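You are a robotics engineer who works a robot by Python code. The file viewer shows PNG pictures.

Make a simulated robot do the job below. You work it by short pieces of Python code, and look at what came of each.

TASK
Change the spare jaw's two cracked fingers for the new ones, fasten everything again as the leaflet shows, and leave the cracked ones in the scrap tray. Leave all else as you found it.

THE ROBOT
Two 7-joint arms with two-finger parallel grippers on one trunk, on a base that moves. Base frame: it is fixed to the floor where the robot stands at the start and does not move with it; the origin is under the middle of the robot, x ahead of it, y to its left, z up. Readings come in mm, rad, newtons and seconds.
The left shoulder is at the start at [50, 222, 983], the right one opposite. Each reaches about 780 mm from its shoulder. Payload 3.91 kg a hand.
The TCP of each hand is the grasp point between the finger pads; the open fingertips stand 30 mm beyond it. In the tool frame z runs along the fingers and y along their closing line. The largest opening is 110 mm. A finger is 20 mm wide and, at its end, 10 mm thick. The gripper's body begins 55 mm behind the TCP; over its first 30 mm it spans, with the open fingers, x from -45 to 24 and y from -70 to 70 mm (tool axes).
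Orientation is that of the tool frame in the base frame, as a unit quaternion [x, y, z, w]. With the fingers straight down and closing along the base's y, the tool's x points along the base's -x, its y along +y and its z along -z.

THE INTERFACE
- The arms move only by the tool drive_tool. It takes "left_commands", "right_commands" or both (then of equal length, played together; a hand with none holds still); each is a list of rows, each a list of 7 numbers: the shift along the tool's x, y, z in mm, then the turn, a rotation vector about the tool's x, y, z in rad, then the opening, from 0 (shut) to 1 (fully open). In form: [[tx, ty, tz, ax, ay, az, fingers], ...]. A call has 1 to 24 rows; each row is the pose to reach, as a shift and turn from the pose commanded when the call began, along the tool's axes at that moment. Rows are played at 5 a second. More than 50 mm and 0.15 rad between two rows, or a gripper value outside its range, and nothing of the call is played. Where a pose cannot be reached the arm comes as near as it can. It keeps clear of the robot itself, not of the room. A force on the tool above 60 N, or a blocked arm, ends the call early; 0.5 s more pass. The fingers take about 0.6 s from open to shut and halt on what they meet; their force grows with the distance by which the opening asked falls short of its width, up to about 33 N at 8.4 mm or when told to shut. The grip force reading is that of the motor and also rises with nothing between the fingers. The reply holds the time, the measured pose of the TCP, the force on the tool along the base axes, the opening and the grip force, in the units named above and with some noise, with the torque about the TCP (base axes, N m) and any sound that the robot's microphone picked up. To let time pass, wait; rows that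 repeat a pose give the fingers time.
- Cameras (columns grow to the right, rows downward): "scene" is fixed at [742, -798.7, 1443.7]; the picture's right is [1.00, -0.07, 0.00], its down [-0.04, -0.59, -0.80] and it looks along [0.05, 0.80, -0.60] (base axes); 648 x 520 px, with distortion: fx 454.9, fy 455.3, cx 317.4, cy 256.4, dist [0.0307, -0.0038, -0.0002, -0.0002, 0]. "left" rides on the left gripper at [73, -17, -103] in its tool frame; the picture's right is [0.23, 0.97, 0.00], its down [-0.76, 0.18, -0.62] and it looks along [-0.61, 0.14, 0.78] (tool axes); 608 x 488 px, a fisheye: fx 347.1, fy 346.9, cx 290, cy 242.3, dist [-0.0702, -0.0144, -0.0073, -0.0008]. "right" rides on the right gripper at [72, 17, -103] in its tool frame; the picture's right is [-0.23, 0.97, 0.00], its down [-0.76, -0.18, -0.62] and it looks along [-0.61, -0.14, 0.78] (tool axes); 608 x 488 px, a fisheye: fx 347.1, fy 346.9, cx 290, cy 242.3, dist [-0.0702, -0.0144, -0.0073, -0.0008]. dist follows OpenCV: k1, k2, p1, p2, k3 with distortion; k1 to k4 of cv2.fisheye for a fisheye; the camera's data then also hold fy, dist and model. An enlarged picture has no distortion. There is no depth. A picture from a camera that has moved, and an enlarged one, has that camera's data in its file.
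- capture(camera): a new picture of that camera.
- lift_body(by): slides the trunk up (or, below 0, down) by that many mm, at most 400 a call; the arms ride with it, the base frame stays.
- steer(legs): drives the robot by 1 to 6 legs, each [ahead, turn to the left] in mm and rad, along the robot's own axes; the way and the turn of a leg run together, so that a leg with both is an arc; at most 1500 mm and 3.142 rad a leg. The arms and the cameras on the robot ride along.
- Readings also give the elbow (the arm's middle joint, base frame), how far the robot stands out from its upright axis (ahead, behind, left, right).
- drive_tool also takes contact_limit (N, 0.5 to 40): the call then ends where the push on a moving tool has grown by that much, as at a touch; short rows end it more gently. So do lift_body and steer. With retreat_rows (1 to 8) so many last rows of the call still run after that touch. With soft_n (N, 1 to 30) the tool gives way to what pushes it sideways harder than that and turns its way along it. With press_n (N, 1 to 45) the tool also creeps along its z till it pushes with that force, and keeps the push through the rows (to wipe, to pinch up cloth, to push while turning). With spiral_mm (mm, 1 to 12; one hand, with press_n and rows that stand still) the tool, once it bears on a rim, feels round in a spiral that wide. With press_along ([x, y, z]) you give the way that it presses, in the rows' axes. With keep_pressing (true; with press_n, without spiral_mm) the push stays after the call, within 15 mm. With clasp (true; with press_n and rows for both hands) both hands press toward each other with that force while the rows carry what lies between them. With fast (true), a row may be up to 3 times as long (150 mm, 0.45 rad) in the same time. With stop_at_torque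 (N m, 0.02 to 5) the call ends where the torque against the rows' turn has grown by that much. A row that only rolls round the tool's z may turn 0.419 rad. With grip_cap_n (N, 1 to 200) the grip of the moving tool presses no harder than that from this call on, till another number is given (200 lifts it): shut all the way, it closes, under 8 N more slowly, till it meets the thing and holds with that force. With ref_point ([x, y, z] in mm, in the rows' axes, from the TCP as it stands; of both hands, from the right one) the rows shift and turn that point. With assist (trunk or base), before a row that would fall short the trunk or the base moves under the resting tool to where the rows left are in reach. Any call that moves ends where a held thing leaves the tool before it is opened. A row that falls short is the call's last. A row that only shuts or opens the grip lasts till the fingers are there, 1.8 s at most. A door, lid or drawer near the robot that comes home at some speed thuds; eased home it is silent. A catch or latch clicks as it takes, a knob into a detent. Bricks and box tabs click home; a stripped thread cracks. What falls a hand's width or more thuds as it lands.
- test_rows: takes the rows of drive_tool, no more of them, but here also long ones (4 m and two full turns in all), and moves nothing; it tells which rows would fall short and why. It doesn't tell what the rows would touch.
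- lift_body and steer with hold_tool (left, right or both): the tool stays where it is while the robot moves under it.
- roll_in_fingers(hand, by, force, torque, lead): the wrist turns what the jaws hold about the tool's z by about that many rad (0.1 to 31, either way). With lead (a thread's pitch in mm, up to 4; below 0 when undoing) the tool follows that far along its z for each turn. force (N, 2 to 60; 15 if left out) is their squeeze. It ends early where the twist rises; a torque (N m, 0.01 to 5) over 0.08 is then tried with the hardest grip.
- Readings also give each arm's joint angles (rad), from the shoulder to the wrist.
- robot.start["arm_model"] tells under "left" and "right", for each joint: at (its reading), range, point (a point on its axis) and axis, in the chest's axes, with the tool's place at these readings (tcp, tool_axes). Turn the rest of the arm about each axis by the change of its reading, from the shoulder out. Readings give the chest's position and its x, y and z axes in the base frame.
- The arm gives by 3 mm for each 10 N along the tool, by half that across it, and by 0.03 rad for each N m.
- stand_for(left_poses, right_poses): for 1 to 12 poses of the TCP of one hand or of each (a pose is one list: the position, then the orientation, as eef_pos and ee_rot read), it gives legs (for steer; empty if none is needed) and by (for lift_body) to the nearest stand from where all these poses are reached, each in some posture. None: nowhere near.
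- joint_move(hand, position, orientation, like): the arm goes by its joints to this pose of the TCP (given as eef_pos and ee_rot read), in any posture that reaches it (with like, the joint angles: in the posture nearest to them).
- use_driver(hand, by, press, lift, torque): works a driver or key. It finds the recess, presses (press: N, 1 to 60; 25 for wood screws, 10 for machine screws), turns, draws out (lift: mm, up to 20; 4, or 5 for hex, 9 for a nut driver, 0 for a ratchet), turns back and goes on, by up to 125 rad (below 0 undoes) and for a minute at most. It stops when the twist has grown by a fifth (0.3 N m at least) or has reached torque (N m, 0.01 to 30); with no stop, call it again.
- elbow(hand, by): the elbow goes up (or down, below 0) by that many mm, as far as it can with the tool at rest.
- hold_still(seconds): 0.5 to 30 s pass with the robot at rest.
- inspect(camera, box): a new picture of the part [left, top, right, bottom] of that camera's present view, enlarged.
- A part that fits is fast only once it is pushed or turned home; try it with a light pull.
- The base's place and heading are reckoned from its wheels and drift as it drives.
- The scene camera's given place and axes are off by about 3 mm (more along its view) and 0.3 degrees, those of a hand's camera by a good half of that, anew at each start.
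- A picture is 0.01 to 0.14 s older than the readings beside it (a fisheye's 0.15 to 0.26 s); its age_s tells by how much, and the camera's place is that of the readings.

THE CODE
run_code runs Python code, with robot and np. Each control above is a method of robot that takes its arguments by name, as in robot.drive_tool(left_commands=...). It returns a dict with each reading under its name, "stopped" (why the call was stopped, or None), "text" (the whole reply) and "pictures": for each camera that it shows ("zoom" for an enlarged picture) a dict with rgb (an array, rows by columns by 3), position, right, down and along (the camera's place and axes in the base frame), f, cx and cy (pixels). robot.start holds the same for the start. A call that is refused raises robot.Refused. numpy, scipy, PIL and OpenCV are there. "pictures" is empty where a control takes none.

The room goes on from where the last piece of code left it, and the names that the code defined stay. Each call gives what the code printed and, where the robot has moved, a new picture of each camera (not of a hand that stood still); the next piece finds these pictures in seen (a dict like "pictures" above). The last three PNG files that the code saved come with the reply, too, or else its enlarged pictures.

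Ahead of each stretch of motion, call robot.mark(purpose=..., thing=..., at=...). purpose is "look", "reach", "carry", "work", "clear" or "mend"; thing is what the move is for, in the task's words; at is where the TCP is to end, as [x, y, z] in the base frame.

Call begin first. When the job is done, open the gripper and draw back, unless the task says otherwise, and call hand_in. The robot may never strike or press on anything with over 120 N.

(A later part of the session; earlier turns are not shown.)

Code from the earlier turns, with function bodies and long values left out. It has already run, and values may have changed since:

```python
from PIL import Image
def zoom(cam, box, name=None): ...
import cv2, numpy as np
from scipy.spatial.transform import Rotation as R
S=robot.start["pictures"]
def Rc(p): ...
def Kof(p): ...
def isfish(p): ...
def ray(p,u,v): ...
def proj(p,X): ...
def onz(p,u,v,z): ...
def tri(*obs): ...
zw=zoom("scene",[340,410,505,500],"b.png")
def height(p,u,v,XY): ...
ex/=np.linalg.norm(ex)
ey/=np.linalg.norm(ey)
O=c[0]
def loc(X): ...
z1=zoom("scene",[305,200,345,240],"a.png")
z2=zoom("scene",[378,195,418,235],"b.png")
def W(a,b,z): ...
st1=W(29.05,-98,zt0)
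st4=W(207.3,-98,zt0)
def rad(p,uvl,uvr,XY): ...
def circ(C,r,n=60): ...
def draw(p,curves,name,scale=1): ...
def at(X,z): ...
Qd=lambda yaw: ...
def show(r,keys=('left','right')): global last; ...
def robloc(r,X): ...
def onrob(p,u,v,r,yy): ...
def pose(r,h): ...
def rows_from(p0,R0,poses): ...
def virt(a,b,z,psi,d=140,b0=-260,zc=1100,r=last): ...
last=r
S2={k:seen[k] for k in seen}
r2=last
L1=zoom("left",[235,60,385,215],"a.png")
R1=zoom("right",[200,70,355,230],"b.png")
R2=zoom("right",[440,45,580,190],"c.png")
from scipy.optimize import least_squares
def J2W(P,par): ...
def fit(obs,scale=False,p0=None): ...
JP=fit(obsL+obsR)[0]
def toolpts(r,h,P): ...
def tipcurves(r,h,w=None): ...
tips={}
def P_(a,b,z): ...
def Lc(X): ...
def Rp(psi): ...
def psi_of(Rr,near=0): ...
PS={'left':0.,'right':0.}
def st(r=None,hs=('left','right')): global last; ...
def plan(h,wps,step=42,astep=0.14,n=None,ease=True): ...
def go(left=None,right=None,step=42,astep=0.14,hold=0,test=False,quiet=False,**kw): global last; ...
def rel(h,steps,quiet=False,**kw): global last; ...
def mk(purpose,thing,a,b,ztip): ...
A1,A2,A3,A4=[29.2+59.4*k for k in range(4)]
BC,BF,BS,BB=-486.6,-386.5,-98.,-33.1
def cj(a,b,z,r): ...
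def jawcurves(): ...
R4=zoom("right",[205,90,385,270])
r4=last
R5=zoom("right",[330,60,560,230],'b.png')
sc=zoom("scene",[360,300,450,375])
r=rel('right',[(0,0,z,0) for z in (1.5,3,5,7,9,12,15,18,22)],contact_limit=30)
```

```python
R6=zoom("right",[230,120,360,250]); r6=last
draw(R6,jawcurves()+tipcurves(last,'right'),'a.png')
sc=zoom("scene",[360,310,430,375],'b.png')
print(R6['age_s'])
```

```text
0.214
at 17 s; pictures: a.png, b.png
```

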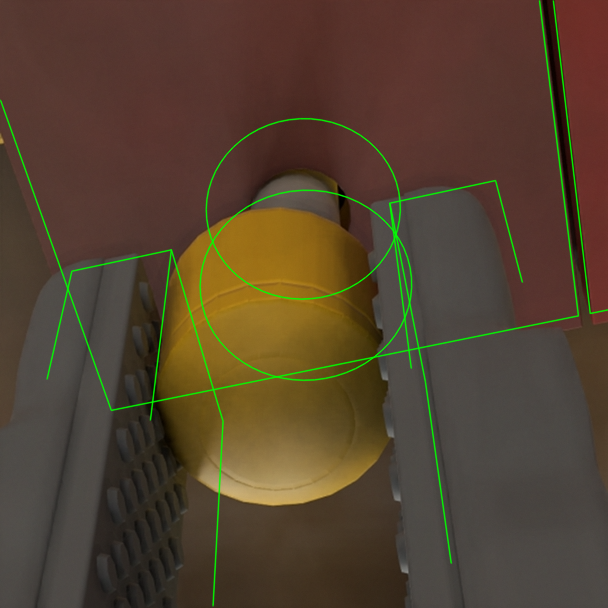

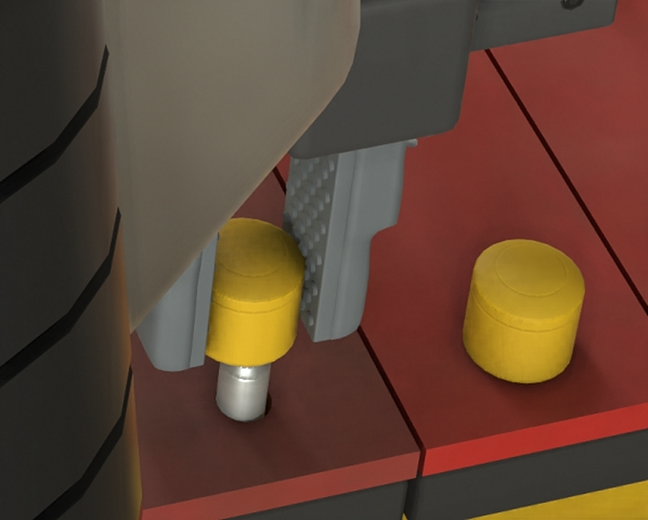

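```python
mk("carry","yellow cap",A2,-435,878)
r=go(right=[(A1+14,-448,903,-90,0),(A2,-435,895,-90,0),(A2,-435,882,-90,0)],step=25)
r=rel('right',[(0,0,-2,0),(0,0,-4,0),(0,0,-6,0)],contact_limit=2.5)
```

```text
t 18.2 stopped: None
 right: tcp [  87.77 -435.36  912.35] tip [  87.99 -435.25  882.35] psi -90.16 lean(mrad) [7.4 3.5] F [-0.1 -0.4  0.1] T [-0.   -0.01  0.03] w 21.3 g 33.2 j [1.95, 0.66, -2.11, 1.76, -1.32, 1.23, -0.6]
t 19.5 stopped: stopped in row 3 (right hand): the force on the tool changed by as much as was asked; the commanded pose now lies on the row's line, as far along as the tool got
 right: tcp [  87.68 -435.85  906.85] tip [  87.85 -435.78  876.85] psi -90.07 lean(mrad) [5.9 2.3] F [ 0.9 -0.1  0.9] T [ 0.01 -0.01 -0.03] w 21.3 g 32.8 j [1.94, 0.66, -2.11, 1.76, -1.33, 1.22, -0.6]
at 20 s; pictures: scene, right
```

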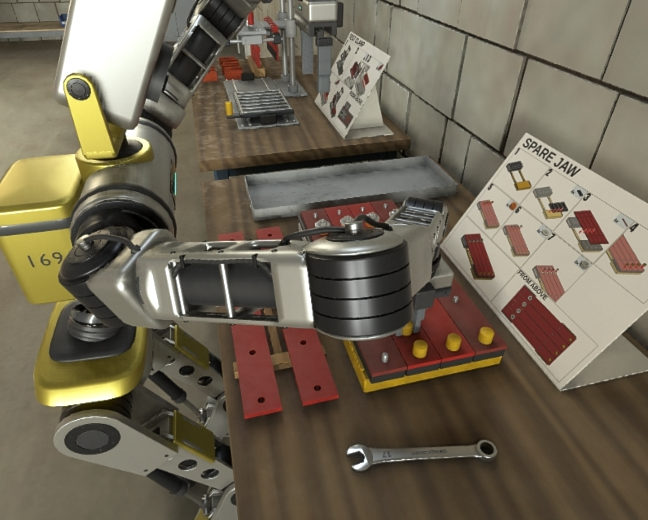

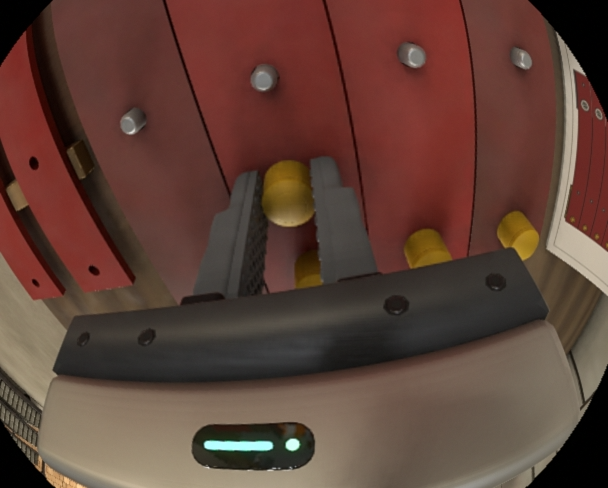

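```python
PK={'cap1':Lc(toolpts(last,'right',[0,0,30])[0])}
R7=zoom("right",[100,30,440,250]); r7=last
mk("clear","yellow cap",A2,-435,905)
r=rel('right',[(0,0,0,36)],quiet=True)
mk("reach","yellow cap of the far cracked finger",A4+2,BC,877)
r=go(right=[(A2,-435,901,-90,38),(A3,-460,912,-90,38),(A4+2,BC,902,-90,38),(A4+2,BC,877,-90,34)],step=28,hold=1)
R8=zoom("right",[215,110,375,270]); r8=last
draw(R8,jawcurves()+tipcurves(last,'right'),'a.png')
```

```text
t 22.3 stopped: None
 right: tcp [ 210.84 -486.69  906.15] tip [ 210.62 -486.72  876.15] psi -89.91 lean(mrad) [-7.2 -0.7] F [-0.2  0.2 -0.3] T [0.   0.01 0.  ] w 34.0 g 0.0 j [1.76, 0.48, -2.02, 1.05, -1.23, 1.35, -1.08]
at 22 s; pictures: scene, right, a.png
```

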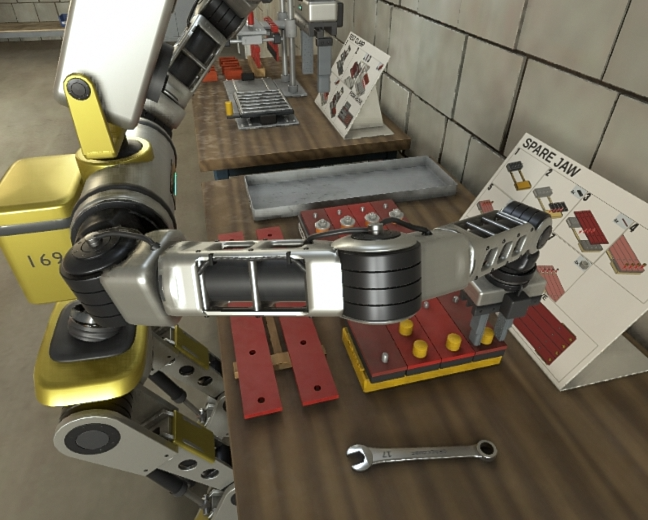

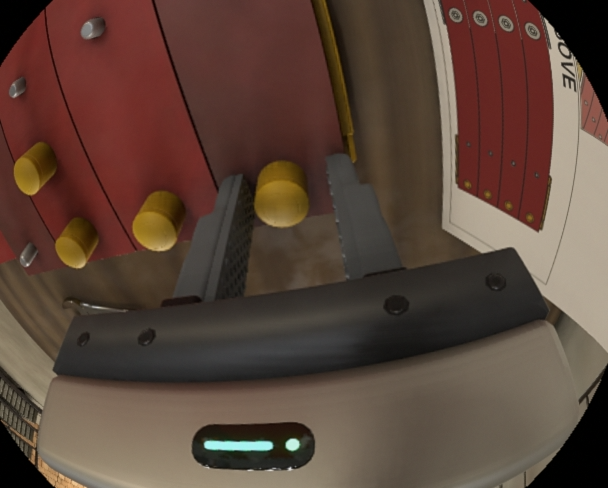

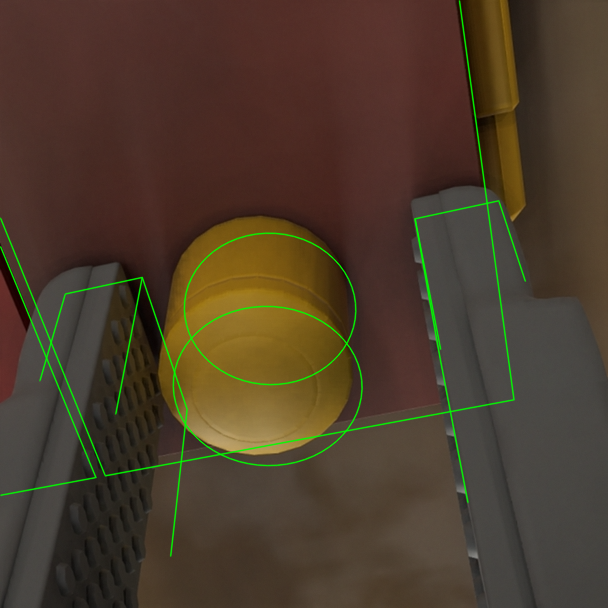

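```python
def camtool(p,r,h):
    t,Rr=pose(r,h); return Rr.inv().apply(p['position']-t), Rr.inv().as_matrix()@Rc(p)
for p,r in ((R1,r2),(R2,r2),(R4,r4),(R5,r4),(R6,r6),(R7,r7),(R8,r8)):
    t,M=camtool(p,r,'right'); print(t,M[:,0],M[:,2])
print('now')
for i in range(3):
    p=robot.inspect(camera='right',box=[215,110,375,270])['pictures']['zoom']; t,M=camtool(p,last,'right'); print(t,M[:,0],M[:,2])
p=seen['right']; t,M=camtool(p,last,'right'); print(t,M[:,0],M[:,2])
for h in ('left','right'):
    t,M=camtool(S[h],robot.start,h); print(t,M[:,0],M[:,2])
print(robot.capture(camera='right')['text'])
```

```text
[  72.387   18.399 -103.524] [-0.227  0.974  0.003] [-0.604 -0.143  0.784]
[  72.387   18.399 -103.524] [-0.227  0.974  0.003] [-0.604 -0.143  0.784]
[  73.529   15.573 -103.05 ] [-0.228  0.974 -0.003] [-0.609 -0.141  0.78 ]
[  73.529   15.573 -103.05 ] [-0.228  0.974 -0.003] [-0.609 -0.141  0.78 ]
[  72.399   14.527 -103.087] [-0.226  0.974  0.   ] [-0.608 -0.141  0.781]
[  73.995   16.906 -103.933] [-0.226  0.974  0.   ] [-0.607 -0.141  0.782]
[  74.597   16.04  -104.273] [-0.228  0.974 -0.001] [-0.605 -0.141  0.783]
now
[  74.597   16.04  -104.273] [-0.228  0.974 -0.001] [-0.605 -0.141  0.783]
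[  74.597   16.04  -104.273] [-0.228  0.974 -0.001] [-0.605 -0.141  0.783]
[  74.597   16.04  -104.273] [-0.228  0.974 -0.001] [-0.605 -0.141  0.783]
[  74.597   16.04  -104.273] [-0.228  0.974 -0.001] [-0.605 -0.141  0.783]
[  72.509  -17.5   -104.355] [0.228 0.974 0.002] [-0.608  0.141  0.781]
[  73.408   18.    -103.753] [-0.228  0.974 -0.001] [-0.607 -0.141  0.782]
taken
at 22 s; pictures: 077_zoom.png, 078_zoom.png, 079_zoom.png
```

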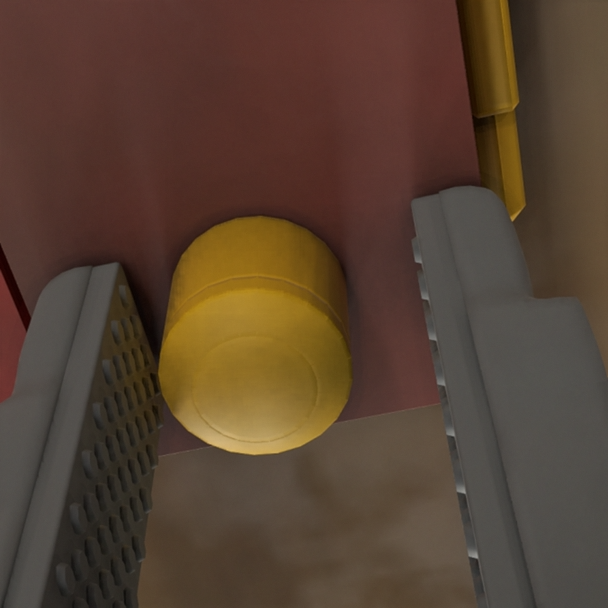

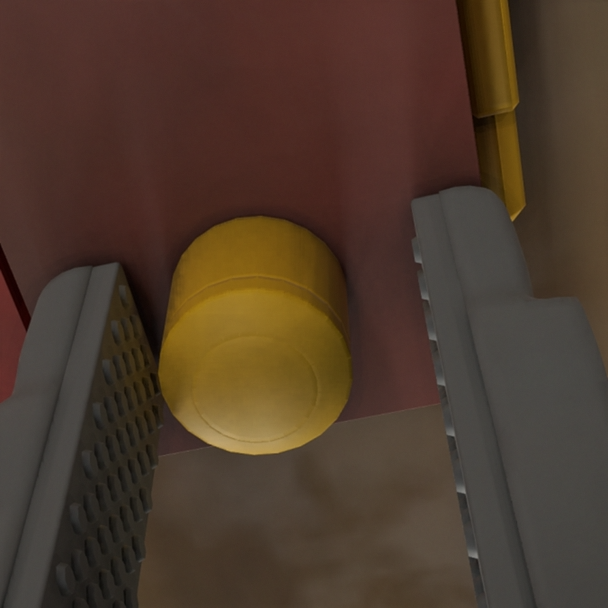

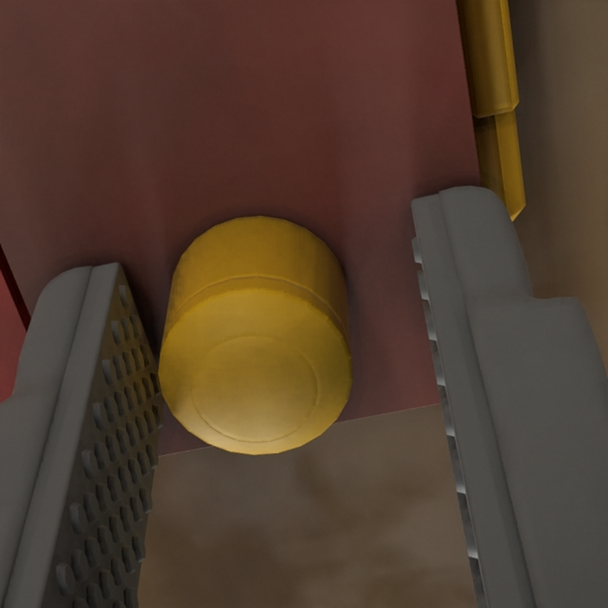

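```python
def avgR(ps):
    return R.from_matrix([camtool(p,r,h)[1] for p,r,h in ps]).mean()
CR={'right':avgR([(p,r,'right') for p,r in ((S['right'],robot.start),(R1,r2),(R4,r4),(R6,r6),(R7,r7),(R8,r8))]),
    'left':avgR([(p,r,'left') for p,r in ((S['left'],robot.start),(L1,r2))])}
for h in CR: print(CR[h].as_matrix().T)
CT={'right':np.array([72,17,-103.]),'left':np.array([73,-17,-103.])}
def tp(p,h,t=None,Rr=None):
    q=dict(p); M=(CR[h] if Rr is None else Rr).as_matrix(); q['position']=CT[h] if t is None else t; q['right'],q['down'],q['along']=M.T; return q
tobs={'right':[(tips['right',0][0],(339,160),10,-1,109.9),(tips['right',0][0],(464,393),-10,-1,109.9),(tips['right',1][0],(138,218),10,1,109.9),(tips['right',1][0],(137,487),-10,1,109.9),(R6,(138,253),10,-1,21.3),(R6,(372,203),10,1,21.3),(R8,(120,262),10,-1,34),(R8,(412,200),10,1,34),(R8,(160,397),-10,-1,34)],
      'left':[(tips['left',0][0],(441,221),10,-1,109.9),(tips['left',0][0],(442,499),-10,-1,109.9),(tips['left',1][0],(227,140),10,1,109.9),(tips['left',1][0],(105,370),-10,1,109.9)]}
def res(x,h,e=None):
    e=x[3] if e is None else e
    return np.concatenate([(proj(tp(p,h,x[:3]),[X,s*(w/2+e),30])[0]-uv)*150/p['f'] for p,uv,X,s,w in tobs[h]])
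s=least_squares(res,list(CT['right'])+[0.5],args=('right',)); print(s.x,s.fun.round(2)); CT['right']=s.x[:3]; epad=s.x[3]
s=least_squares(lambda x:res(x,'left',epad),list(CT['left'])); print(s.x,s.fun.round(2)); CT['left']=s.x[:3]
q=tp(R8,'right')
print('cap base',onz(q,259,293,30+876.15-874.3),'cap top',onz(q,256,370,30+876.15-891.5))
q=tp(R6,'right')
print('held cap top',onz(q,274,400,30+876.85-890.5))
```

```text
[[-0.227  0.974 -0.   ]
 [-0.762 -0.178 -0.623]
 [-0.607 -0.141  0.782]]
[[ 0.227  0.974  0.001]
 [-0.761  0.179 -0.624]
 [-0.607  0.141  0.782]]
[  72.007   17.072 -103.492    1.068] [ 0.01  0.08  0.04  0.22 -0.08 -0.17 -0.09  0.21 -0.36  0.05  0.12 -0.11 -0.23  0.01 -0.01 -0.17  0.65 -0.07]
[  73.032  -17.392 -103.73 ] [ 0.01  0.09 -0.03  0.05  0.1  -0.18 -0.09  0.02]
cap base [ 1.046 -2.659 31.85 ] cap top [ 0.532 -2.858 14.65 ]
held cap top [-0.866 -0.412 16.35 ]
at 22 s; pictures: none, as the robot has not moved
```

```python
r=rel('right',[(-2.6,0.5,1,30),(-2.6,0.5,1,0)])
mk("work","yellow cap of the far cracked finger",A4,BC,902)
r=rel('right',[(0,0,z,0) for z in (1.5,3,5,7,9,12,15,19,24)],contact_limit=30)
print([l for l in r['text'].split('\n') if 'heard' in l])
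if not r['stopped']:
    mk("carry","yellow cap",A3,-435,877)
    r=go(right=[(A4-14,-448,903,-90,0),(A3,-435,895,-90,0),(A3,-435,880,-90,0)],step=25)
    r=rel('right',[(0,0,-2,0),(0,0,-4,0),(0,0,-6,0)],contact_limit=2.5)
```

```text
t 23.0 stopped: None
 right: tcp [ 207.85 -485.31  907.25] tip [ 207.71 -485.34  877.25] psi -89.91 lean(mrad) [-4.4 -1. ] F [ 1.9 -0.5  0.1] T [-0.02 -0.03  0.01] w 21.1 g 33.2 j [1.76, 0.48, -2.02, 1.07, -1.24, 1.35, -1.07]
t 25.2 stopped: None
 right: tcp [ 207.51 -484.94  931.45] tip [ 207.34 -484.92  901.45] psi -89.91 lean(mrad) [-5.6  0.5] F [-1.  -1.5  0.6] T [-0.   -0.01  0.02] w 21.1 g 32.9 j [1.83, 0.48, -2.05, 1.07, -1.19, 1.38, -1.08]
['heard: pop']
t 26.7 stopped: None
 right: tcp [ 147.   -434.93  909.15] tip [ 146.95 -434.97  879.15] psi -90.07 lean(mrad) [-1.5 -1.3] F [-0.6 -1.1  0. ] T [0.02 0.02 0.02] w 21.1 g 32.8 j [1.87, 0.54, -2.07, 1.44, -1.26, 1.28, -0.78]
t 28.0 stopped: stopped in row 3 (right hand): the force on the tool changed by as much as was asked; the commanded pose now lies on the row's line, as far along as the tool got
 right: tcp [ 148.19 -434.55  906.65] tip [ 148.14 -434.59  876.65] psi -89.91 lean(mrad) [-1.5 -1.3] F [-0.  -0.2 -0.2] T [-0.03  0.01  0.  ] w 21.1 g 33.0 j [1.86, 0.53, -2.07, 1.44, -1.26, 1.28, -0.78]
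at 28 s; pictures: scene, right
```

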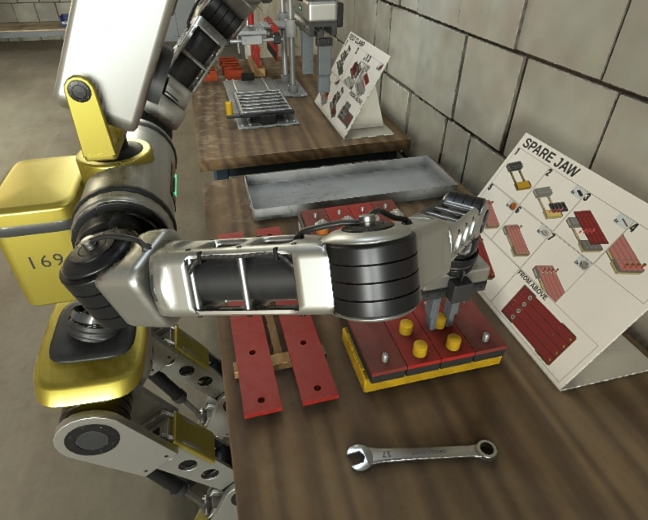

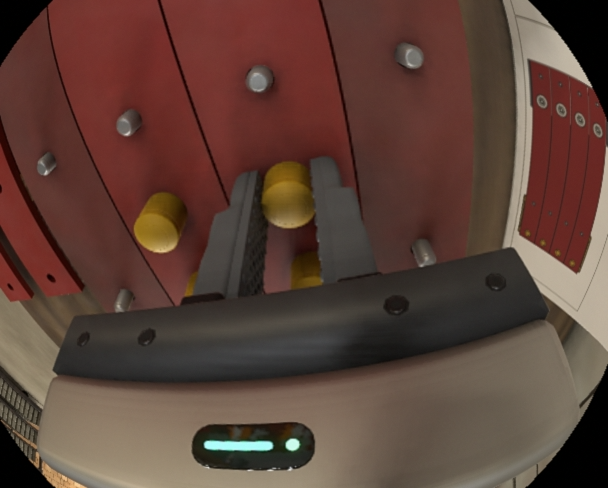

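```python
PK['cap4']=Lc(toolpts(last,'right',[0,0,30])[0])
w1=zoom("scene",[455,425,510,470],'a.png')
w2=zoom("scene",[340,432,400,480],'b.png')
im=S2['right']['rgb'][45:200,110:200]; Image.fromarray(cv2.resize(im,None,fx=5,fy=5,interpolation=cv2.INTER_CUBIC)).save('c.png')
```

```text
at 28 s; pictures: a.png, b.png, c.png
```

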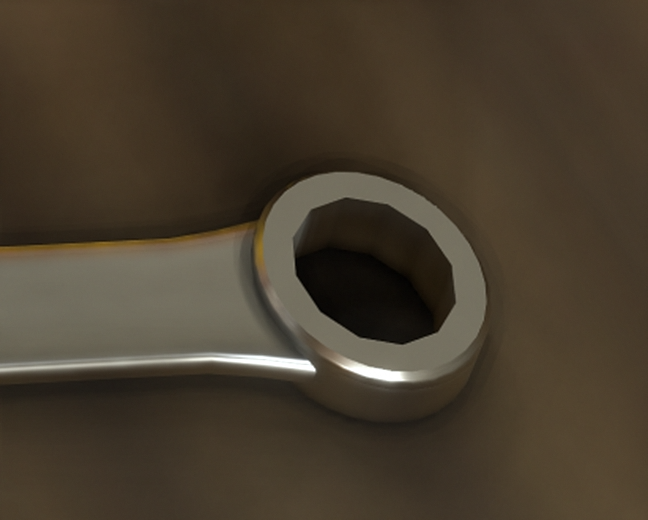

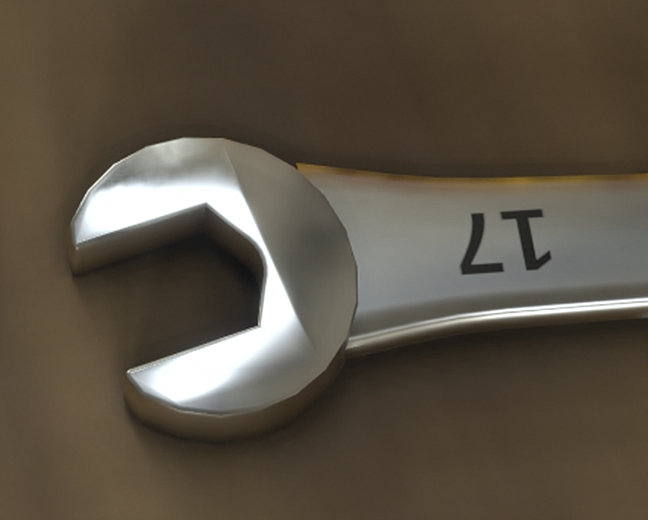

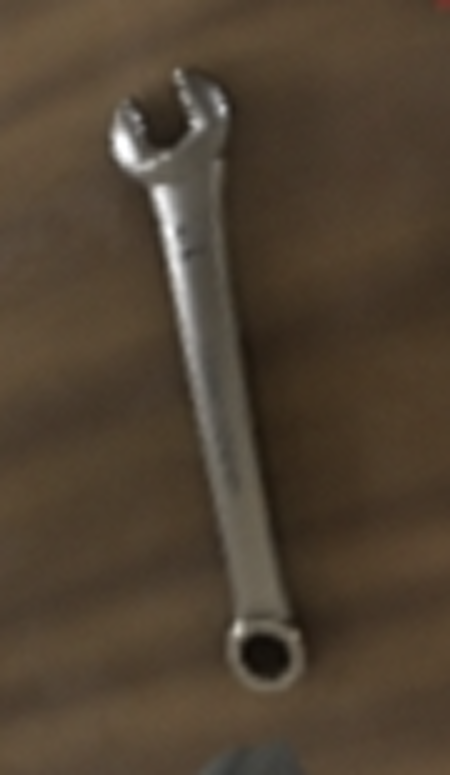

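```python
zr=821
V=np.array([loc(onz(w1,*uv,zr)) for uv in [(346,198),(387,203),(426,229),(452,266),(456,305),(437,334),(402,344),(360,338),(322,314),(297,276),(294,237),(312,208)]])
cr=V.mean(0); print('ring',cr,np.linalg.norm(V-cr,axis=1).round(2),np.degrees(np.arctan2(V[:,1]-cr[1],V[:,0]-cr[0])).round(1))
print('outer',[np.linalg.norm(loc(onz(w1,*uv,zr))-cr).round(2) for uv in [(345,172),(487,295),(400,371),(263,245)]])
print('ring depth',height(w1,338,248,onz(w1,346,198,zr)))
zo=817.5
U=np.array([loc(onz(w2,*uv,zo)) for uv in [(76,245),(206,205),(260,250),(259,325),(128,371)]]); print(U)
d1=U[1]-U[0]; d2=U[3]-U[4]; print(np.degrees(np.arctan2(d1[1],d1[0])),np.degrees(np.arctan2(d2[1],d2[0])), np.cross(d1/np.linalg.norm(d1),U[4]-U[0]), np.linalg.norm(d1))
print('open thickness',height(w2,74,275,onz(w2,76,245,zo)))
H=np.array([loc(onz(zw,*uv,818)) for uv in [(200,234),(200,284),(340,229),(340,272),(480,222),(480,264)]]); print(H)
rr=S2['right']
print('tri ring',tri((w1,375,270),(tips['right',0][0],298,34)))
# nuts
for nm,p,C,uvs in (('n1',z1,st1,[(237,286),(277,311),(331,304),(347,270),(252,258)]),('n4',z2,st4,[(255,217),(299,237),(351,231),(359,201),(265,188)])):
    Vn=np.array([loc(onz(p,*uv,898.2))-loc(C) for uv in uvs]); print(nm,np.linalg.norm(Vn[:,:2],axis=1).round(1),np.degrees(np.arctan2(Vn[:,1],Vn[:,0])).round(1))
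for nm,uvs in (('n1',[(237,109),(267,123),(270,154),(246,170),(219,156),(218,124)]),('n4',[(151,537),(172,545),(174,565),(155,578),(134,569),(133,549)])):
    Vn=np.array([Lc(onz(L1,*uv,898.2+JP[2])) for uv in uvs]); c_=Vn.mean(0); Vn-=c_; print(nm,c_,np.linalg.norm(Vn[:,:2],axis=1).round(1),np.degrees(np.arctan2(Vn[:,1],Vn[:,0])).round(1))
```

```text
ring [ 133.467 -636.748  821.   ] [ 9.95 10.22 10.01 10.02 10.02 10.03  9.83 10.05 10.1   9.95  9.91 10.09] [  79.2   50.2   19.9  -11.   -42.   -72.4 -101.2 -130.6 -159.2  169.8  138.1  107.7]
outer [np.float64(13.54), np.float64(13.6), np.float64(13.39), np.float64(13.48)]
ring depth [1013.516 -435.51   810.664]
[[ -66.063 -593.746  817.5  ]
 [ -47.291 -592.668  817.5  ]
 [ -42.331 -600.617  817.5  ]
 [ -45.926 -610.573  817.5  ]
 [ -64.706 -612.258  817.5  ]]
3.288560924866443 5.125627138740886 [  0.      0.    -18.559] 18.802835844229467
open thickness [ 808.543 -439.756  810.063]
[[  -0.877 -600.377  818.   ]
 [  -8.194 -618.676  818.   ]
 [  50.569 -611.604  818.   ]
 [  43.199 -627.203  818.   ]
 [ 102.662 -622.154  818.   ]
 [  94.404 -637.238  818.   ]]
tri ring (array([1012.252, -446.199,  824.12 ]), [0.86, 0.86])
n1 [ 9.6  9.2  9.3 10.4 10.8] [ 170.5 -121.7  -59.8   10.2  115.7]
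n4 [ 9.8  8.1  8.7 10.8 11.4] [ 170.  -124.8  -54.3   11.9  110.8]
n1 [ 29.954 -99.326 898.2  ] [10.2 10.1 11.  10.3 10.2 10.3] [-154.7  135.3   77.1   19.9  -44.7 -106.8]
n4 [209.156 -98.45  898.2  ] [10.7 10.9 10.3 11.2 11.  10. ] [-164.1  139.3   79.3   15.   -42.4 -103.1]
at 28 s; pictures: none, as the robot has not moved
```

```python
n1=zoom("left",[270,60,320,110]); n4=zoom("left",[244,170,294,220])
def rectify(p,a,b,z,half=25,px=12,frame=None):
    n=int(2*half*px); g=(np.arange(n)+0.5)/px-half
    aa,bb=np.meshgrid(-g,-g,indexing='ij')   # up = +a, left = +b
    X=np.c_[a+aa.ravel(),b+bb.ravel(),np.full(n*n,z)]
    uv=proj(p,J2W(X,JP) if frame is None else frame(X)).astype(np.float32).reshape(n,n,2)
    return cv2.remap(np.ascontiguousarray(p['rgb']),uv[...,0],uv[...,1],cv2.INTER_CUBIC)
fr=lambda X:np.c_[O[0]+X[:,0]*ex[0]+X[:,1]*ey[0],O[1]+X[:,0]*ex[1]+X[:,1]*ey[1],X[:,2]]
Image.fromarray(np.hstack([rectify(n1,A1,BS,898.5),rectify(n4,A4,BS,898.5)])).save('a.png')
Image.fromarray(np.hstack([rectify(z1,29.05,BS,898.5,frame=fr),rectify(z2,207.3,BS,898.5,frame=fr)])).save('b.png')
```

```text
at 28 s; pictures: a.png, b.png
```

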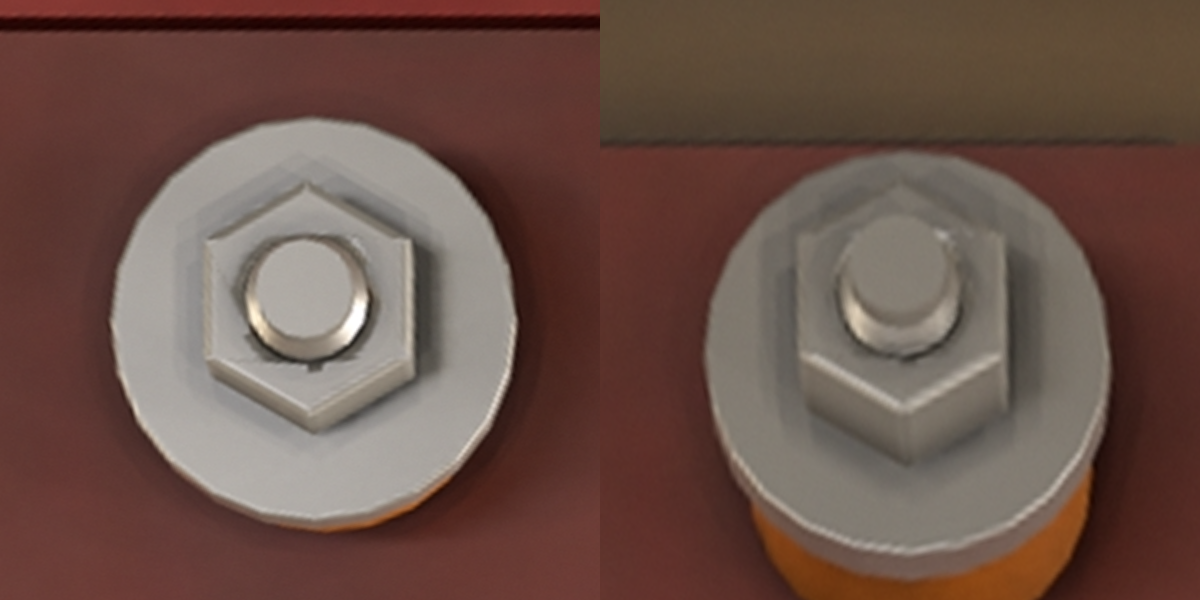

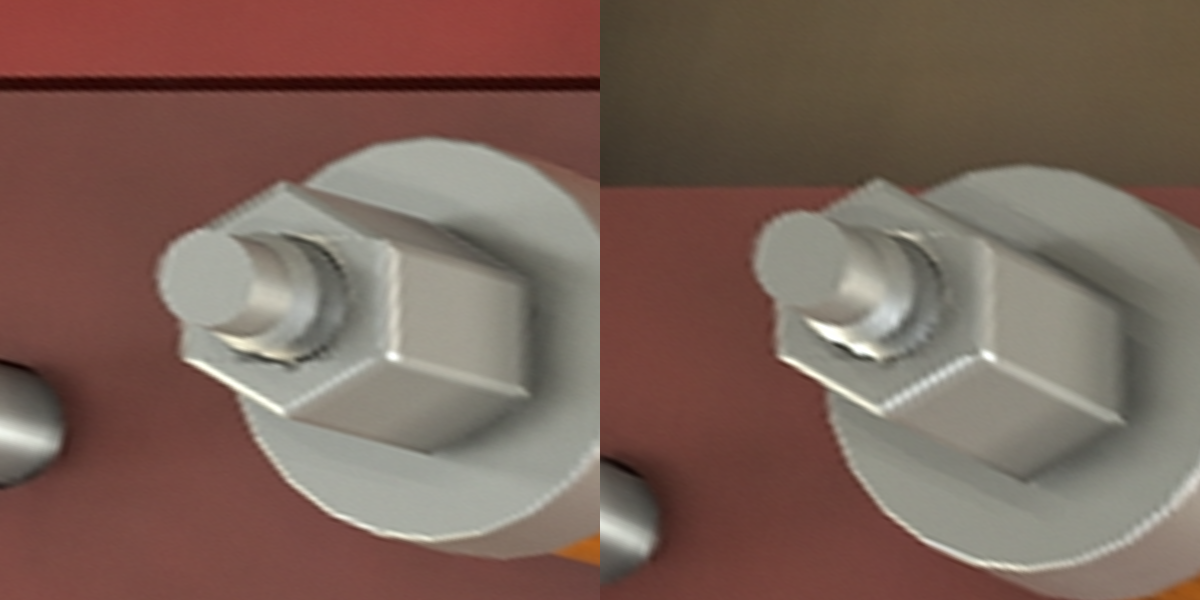

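```python
WS=np.array([-52.3,-602.0]); WR=np.array([133.5,-636.7]); wd=(WR-WS)/np.linalg.norm(WR-WS); wang=np.degrees(np.arctan2(wd[1],wd[0]))
WG=WS+95*wd; print(WG,wang)
mk("clear","yellow cap",A3,-435,905)
r=rel('right',[(0,0,0,36)],quiet=True)
mk("reach","wrench",WG[0],WG[1],830)
w=[(A3,-435,903,-90,38),(110,-510,925,-60,40),(WG[0]+8,WG[1]+12,885,-20,40),(WG[0],WG[1],832,wang,40)]
go(right=w,test=True)
r=go(right=w,step=35,hold=1)
Rw=zoom("right",[140,0,440,230],'a.png'); rw=last
print({k:v for k,v in Rw.items() if k!='rgb'})
```

```text
[  41.085 -619.441] -10.578688493533557
12 rows; every row is in reach
t 31.8 stopped: None
 right: tcp [  40.55 -619.68  861.05] tip [  40.6  -619.75  831.05] psi -10.44 lean(mrad) [ 1.6 -2.3] F [-0.5  0.2  0. ] T [ 0.    0.01 -0.01] w 39.1 g 0.0 j [1.92, 1.21, -2.18, 1.84, -1.53, 1.27, -2.38]
{'position': array([ 846.8, -425.4,  966.7]), 'right': array([ 0.222,  0.975, -0.001]), 'down': array([ 0.76 , -0.172,  0.626]), 'along': array([ 0.611, -0.14 , -0.779]), 'f': 477.5, 'cx': 303.8, 'cy': 557.8, 'age_s': 0.202}
at 32 s; pictures: scene, right, a.png
```

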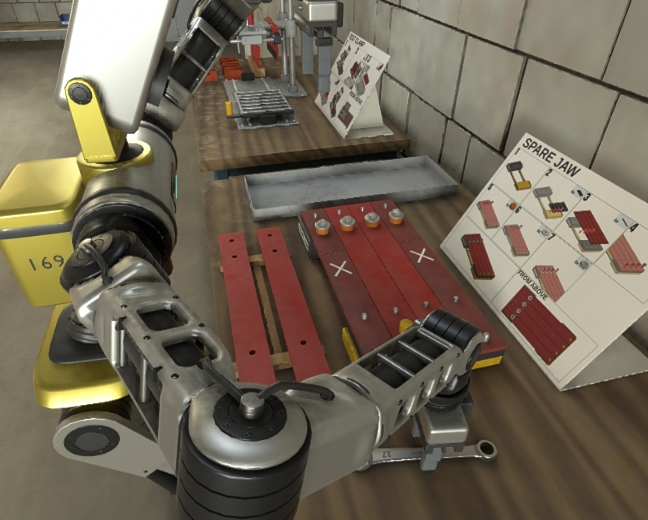

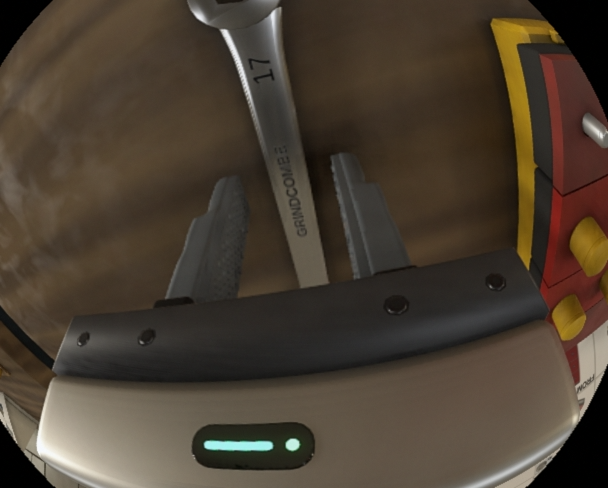

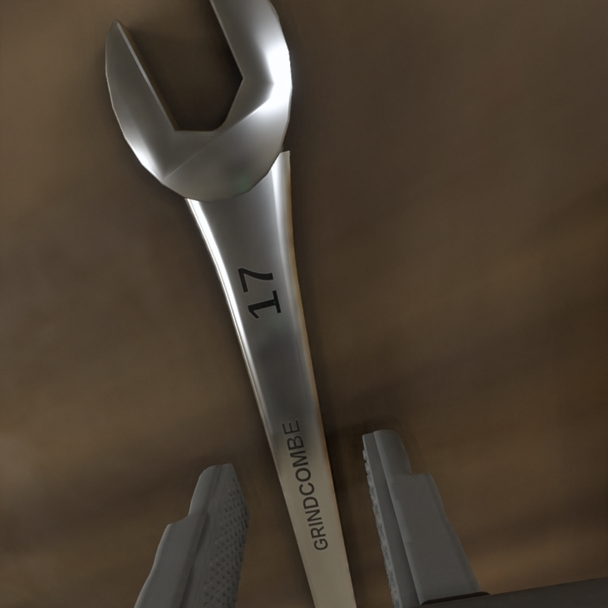

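```python
for b in ([140,0,440,60],[100,0,500,40],[180,0,300,10]):
    try:
        p=robot.inspect(camera='right',box=b)['pictures']['zoom']; print(b,p['f'],p['cx'],p['cy'],p['cy']/p['f'])
    except robot.Refused as e: print(b,e)
q=tp(Rw,'right')
for zt_ in (815.5,817.5,819.5):
    d=30+831.05-zt_
    pts=np.array([onz(q,*uv,d) for uv in [(118,21),(176,130),(218,130),(242,77),(211,0)]]); print(zt_,pts[:,:2].round(1).tolist(),np.linalg.norm(pts[1]-pts[3]))
print([onz(q,*uv,30+831.05-817)[:2].round(2) for uv in [(263,430),(325,420),(300,570),(349,560),(233,320),(303,305)]])
```

```text
[140, 0, 440, 60] 477.5 303.8 691.5 1.4481675392670157
[100, 0, 500, 40] 306.8 276.3 600.2 1.95632333767927
[180, 0, 300, 10] 1287.5 560.1 1459.7 1.133747572815534
815.5 [[106.0, -15.1], [87.2, -9.9], [84.9, -0.4], [92.0, 7.7], [104.3, 4.9]] 18.30451212780335
817.5 [[105.5, -14.7], [87.0, -9.6], [84.8, -0.2], [91.8, 7.8], [103.9, 5.1]] 18.058883932193332
819.5 [[105.1, -14.3], [86.8, -9.2], [84.6, 0.1], [91.5, 8.0], [103.4, 5.3]] 17.813255736583326
[array([ 12.37, -10.45]), array([11.1 ,  9.89]), array([-48.25, -12.51]), array([-47.63,   7.61]), array([45.83, -9.57]), array([45.05, 10.58])]
at 32 s; pictures: 095_zoom.png, 096_zoom.png, 097_zoom.png
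```

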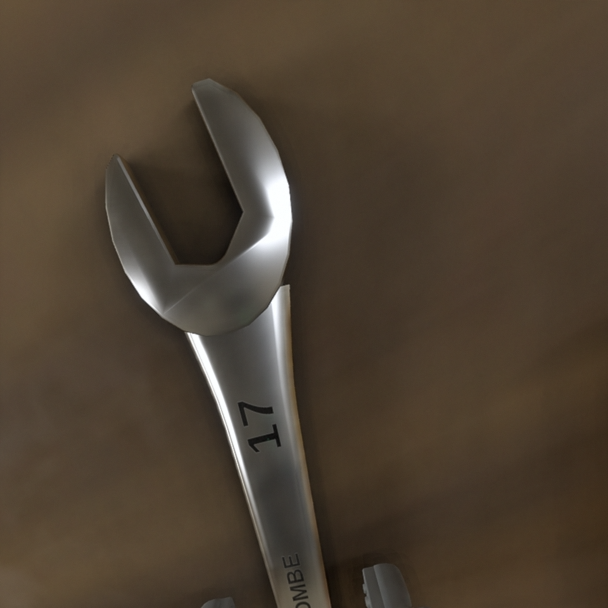

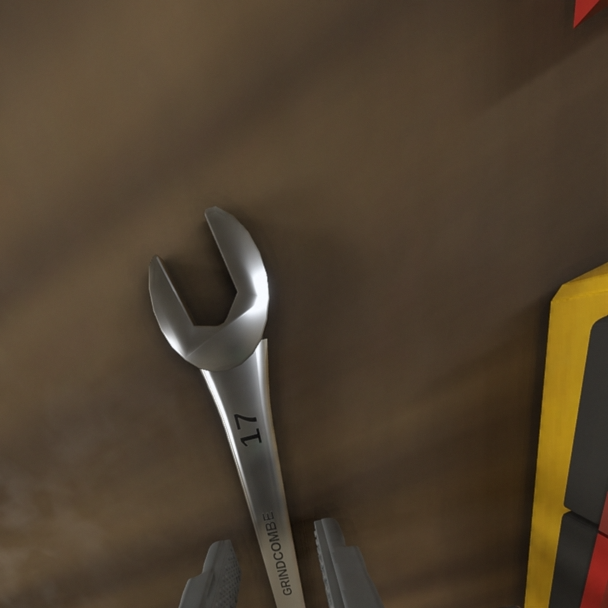

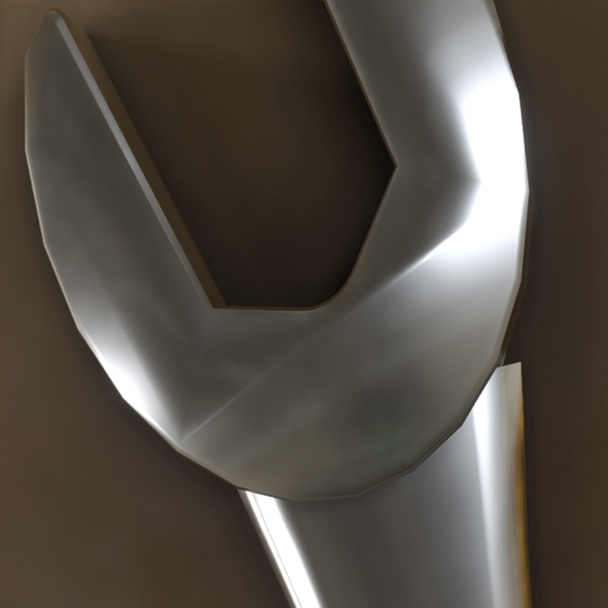

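```python
mk("reach","wrench",WG[0],WG[1],811)
r=go(right=[(WG[0],WG[1],815,wang,30)],step=12)
r=rel('right',[(0,0,-2,30),(0,0,-4,30),(0,0,-6,30),(0,0,-8,30)],contact_limit=2.5)
ztab=Lc(toolpts(last,'right',[0,0,30])[0])[2]
if r['stopped']:
    r=rel('right',[(0,0,0.8,28),(0,0,0.8,0)])
    WPICK=(Lc(toolpts(last,'right',[0,0,30])[0]),PS['right'])
```

```text
t 32.6 stopped: None
 right: tcp [  40.44 -620.27  848.95] tip [  40.54 -620.35  818.95] psi -10.44 lean(mrad) [ 3.6 -2.7] F [-1.2 -1.7  6.4] T [0.06 0.04 0.  ] w 30.0 g 0.0 j [1.88, 1.2, -2.19, 1.83, -1.54, 1.23, -2.38]
t 33.5 stopped: stopped in row 2 (right hand): the force on the tool changed by as much as was asked; the commanded pose now lies on the row's line, as far along as the tool got
 right: tcp [  40.55 -620.19  849.05] tip [  40.6  -620.26  819.05] psi -10.44 lean(mrad) [ 1.6 -2.3] F [-1.  -0.9  2. ] T [0.02 0.02 0.  ] w 30.1 g 0.1 j [1.88, 1.2, -2.18, 1.83, -1.54, 1.24, -2.38]
t 34.3 stopped: None
 right: tcp [  41.82 -621.04  848.95] tip [  41.87 -621.11  818.95] psi -10.44 lean(mrad) [ 1.6 -2.3] F [ 0.7 -0.8  0.8] T [-0.02 -0.03 -0.03] w 16.9 g 32.5 j [1.88, 1.2, -2.18, 1.83, -1.54, 1.24, -2.38]
at 34 s; pictures: scene, right
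```

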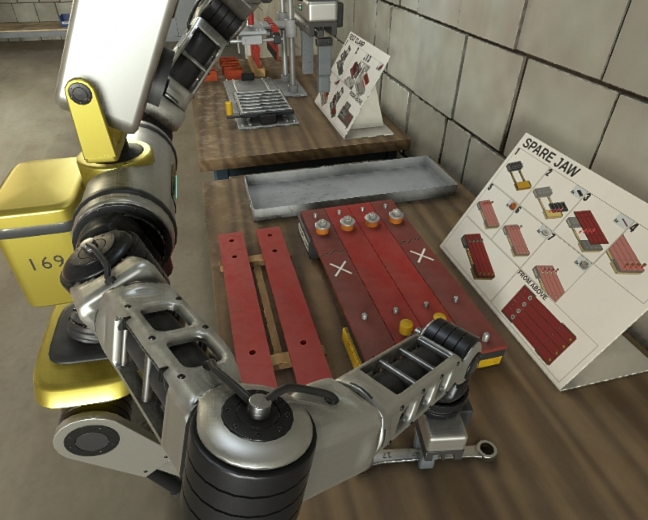

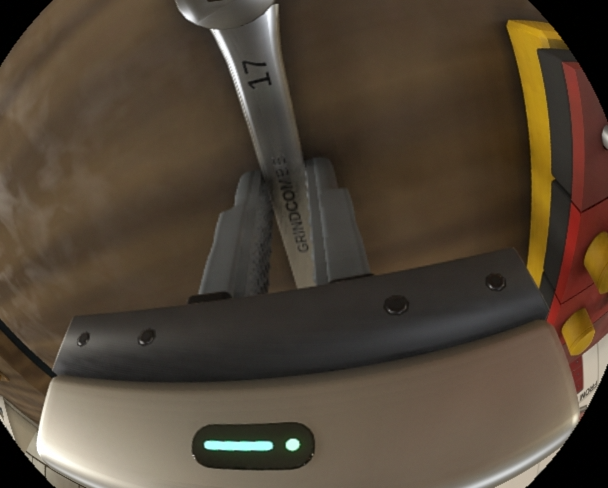

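```python
sc=zoom("scene",[400,435,470,485],'a.png')
Rw2=zoom("right",[140,0,440,60],'b.png'); rw2=last
Rw3=zoom("right",[235,130,345,240],'c.png')
for k in ('position',): print(Rw2[k], last['right_eef_pos'])
```

```text
[ 848.9 -426.1  952.8] [922.2, -444.4, 850.5]
at 34 s; pictures: a.png, b.png, c.png
```

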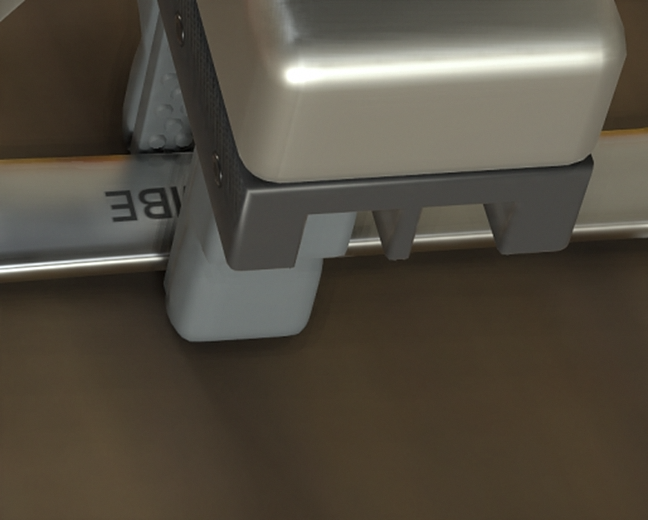

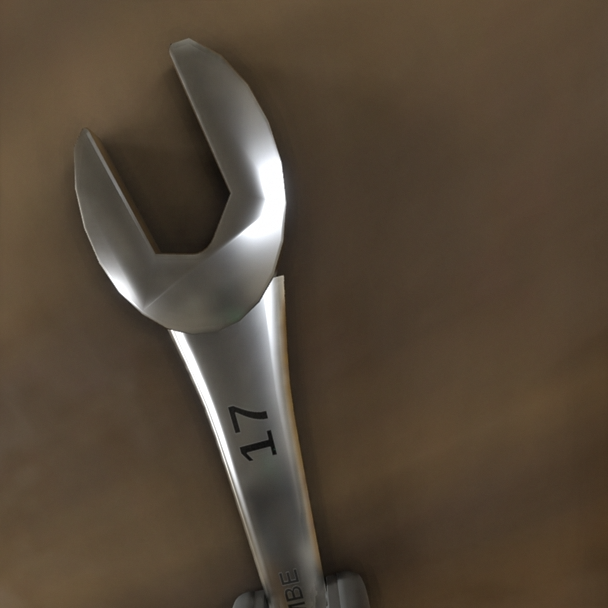

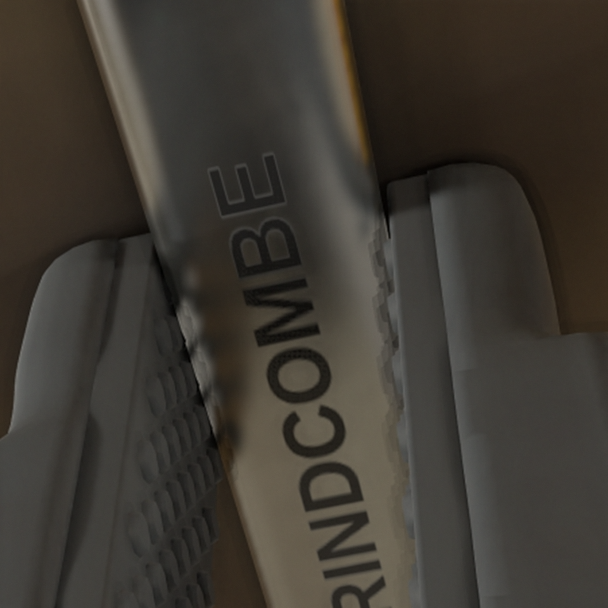

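```python
q=tp(Rw2,'right')
SL=np.array([onz(q,*uv,22.9) for uv in [(87,130),(157,253),(207,252),(231,192),(170,50)]]); print(SL)
u=(SL[0]-SL[1])/np.linalg.norm(SL[0]-SL[1])+(SL[4]-SL[3])/np.linalg.norm(SL[4]-SL[3]); u/=np.linalg.norm(u)
sang=np.degrees(np.arctan2(u[1],u[0])); print('slot dir',sang,'width',np.cross(u,SL[3]-SL[1]))
SC=(SL[1]+SL[3])/2+u*5.6; print('slot centre',SC)
def tip_for(pt_tool,target_ab,psi,ztip):
    v=R.from_euler('z',-JP[3]).apply(Rp(psi).apply([pt_tool[0],pt_tool[1],0]))
    return (target_ab[0]-v[0],target_ab[1]-v[1],ztip,psi,0)
# mouth direction in jaw frame = psi+180-sang
psiw=60-180+sang; print(psiw)
md=np.array([np.cos(np.radians(60)),np.sin(np.radians(60))])
N1=np.array([A1,BS]); N4=np.array([A4,BS])
pre=tip_for(SC,N1-27*md,psiw,896); print(pre)
w=[(WG[0],WG[1],880,wang,0),(25,-520,935,-45,0),(-25,-290,940,-115,0),pre[:2]+(915,psiw,0),pre]
go(right=w,test=True)
mk("carry","wrench to the near nut",*pre[:3])
r=go(right=w,step=40,hold=1)
Rn=zoom("right",[140,0,440,40],'a.png'); rn=last
```

```text
[[104.707 -14.178  22.9  ]
 [ 87.166  -8.83   22.9  ]
 [ 85.084   0.736  22.9  ]
 [ 91.8     7.911  22.9  ]
 [109.479   3.373  22.9  ]]
slot dir -15.673977445117075 width [-0.    0.   17.37]
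slot centre [94.875 -1.973 22.9  ]
-135.6739774451171
(np.float64(-50.792598249777136), np.float64(-189.08679020533341), 896, np.float64(-135.6739774451171), 0)
19 rows; every row is in reach
t 38.9 stopped: None
 right: tcp [ -49.2  -186.03  926.55] tip [ -49.2  -186.03  896.55] psi -135.91 lean(mrad) [0. 0.] F [-0.  -0.6 -0.1] T [-0.03 -0.    0.01] w 16.9 g 32.6 j [2.07, -0.05, -1.96, 1.8, -1.13, 1.1, 0.86]
at 39 s; pictures: scene, right, a.png
```

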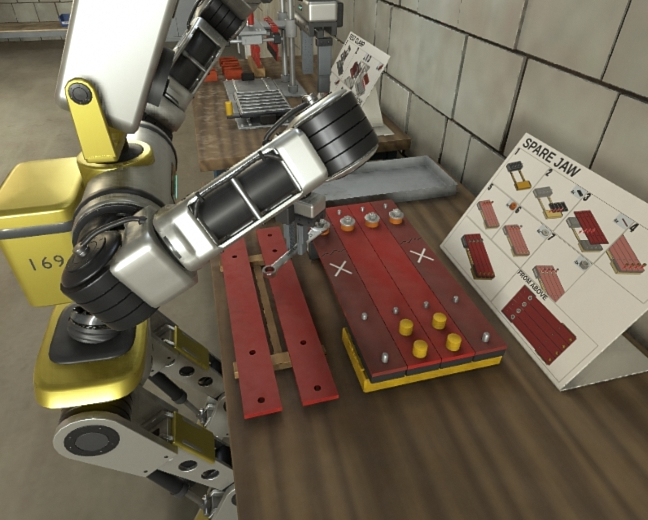

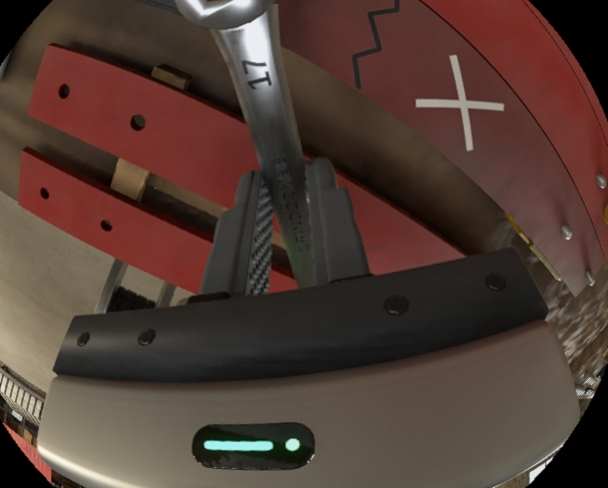

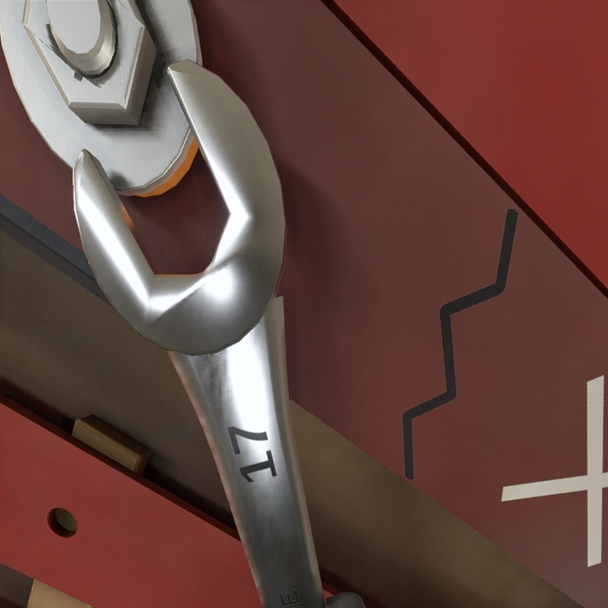

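```python
def rect_tool(p,h,x,y,z,half=25,px=12):
    q=tp(p,h); n=int(2*half*px); g=(np.arange(n)+0.5)/px-half
    aa,bb=np.meshgrid(-g,g,indexing='ij')   # up = +x, right = +y
    X=np.c_[x+aa.ravel(),y+bb.ravel(),np.full(n*n,z)]
    uv=proj(q,X).astype(np.float32).reshape(n,n,2)
    im=cv2.remap(np.ascontiguousarray(p['rgb']),uv[...,0],uv[...,1],cv2.INTER_CUBIC)
    return im,(lambda u,v:np.array([x+half-(v+0.5)/px,y-half+(u+0.5)/px]))
Rn2=zoom("right",[120,0,460,10])
im,f_=rect_tool(Rn2,'right',108,-6,26,half=35,px=10); Image.fromarray(im).save('a.png')
sc=zoom("scene",[296,205,350,248],'b.png')
```

```text
at 39 s; pictures: a.png, b.png
```

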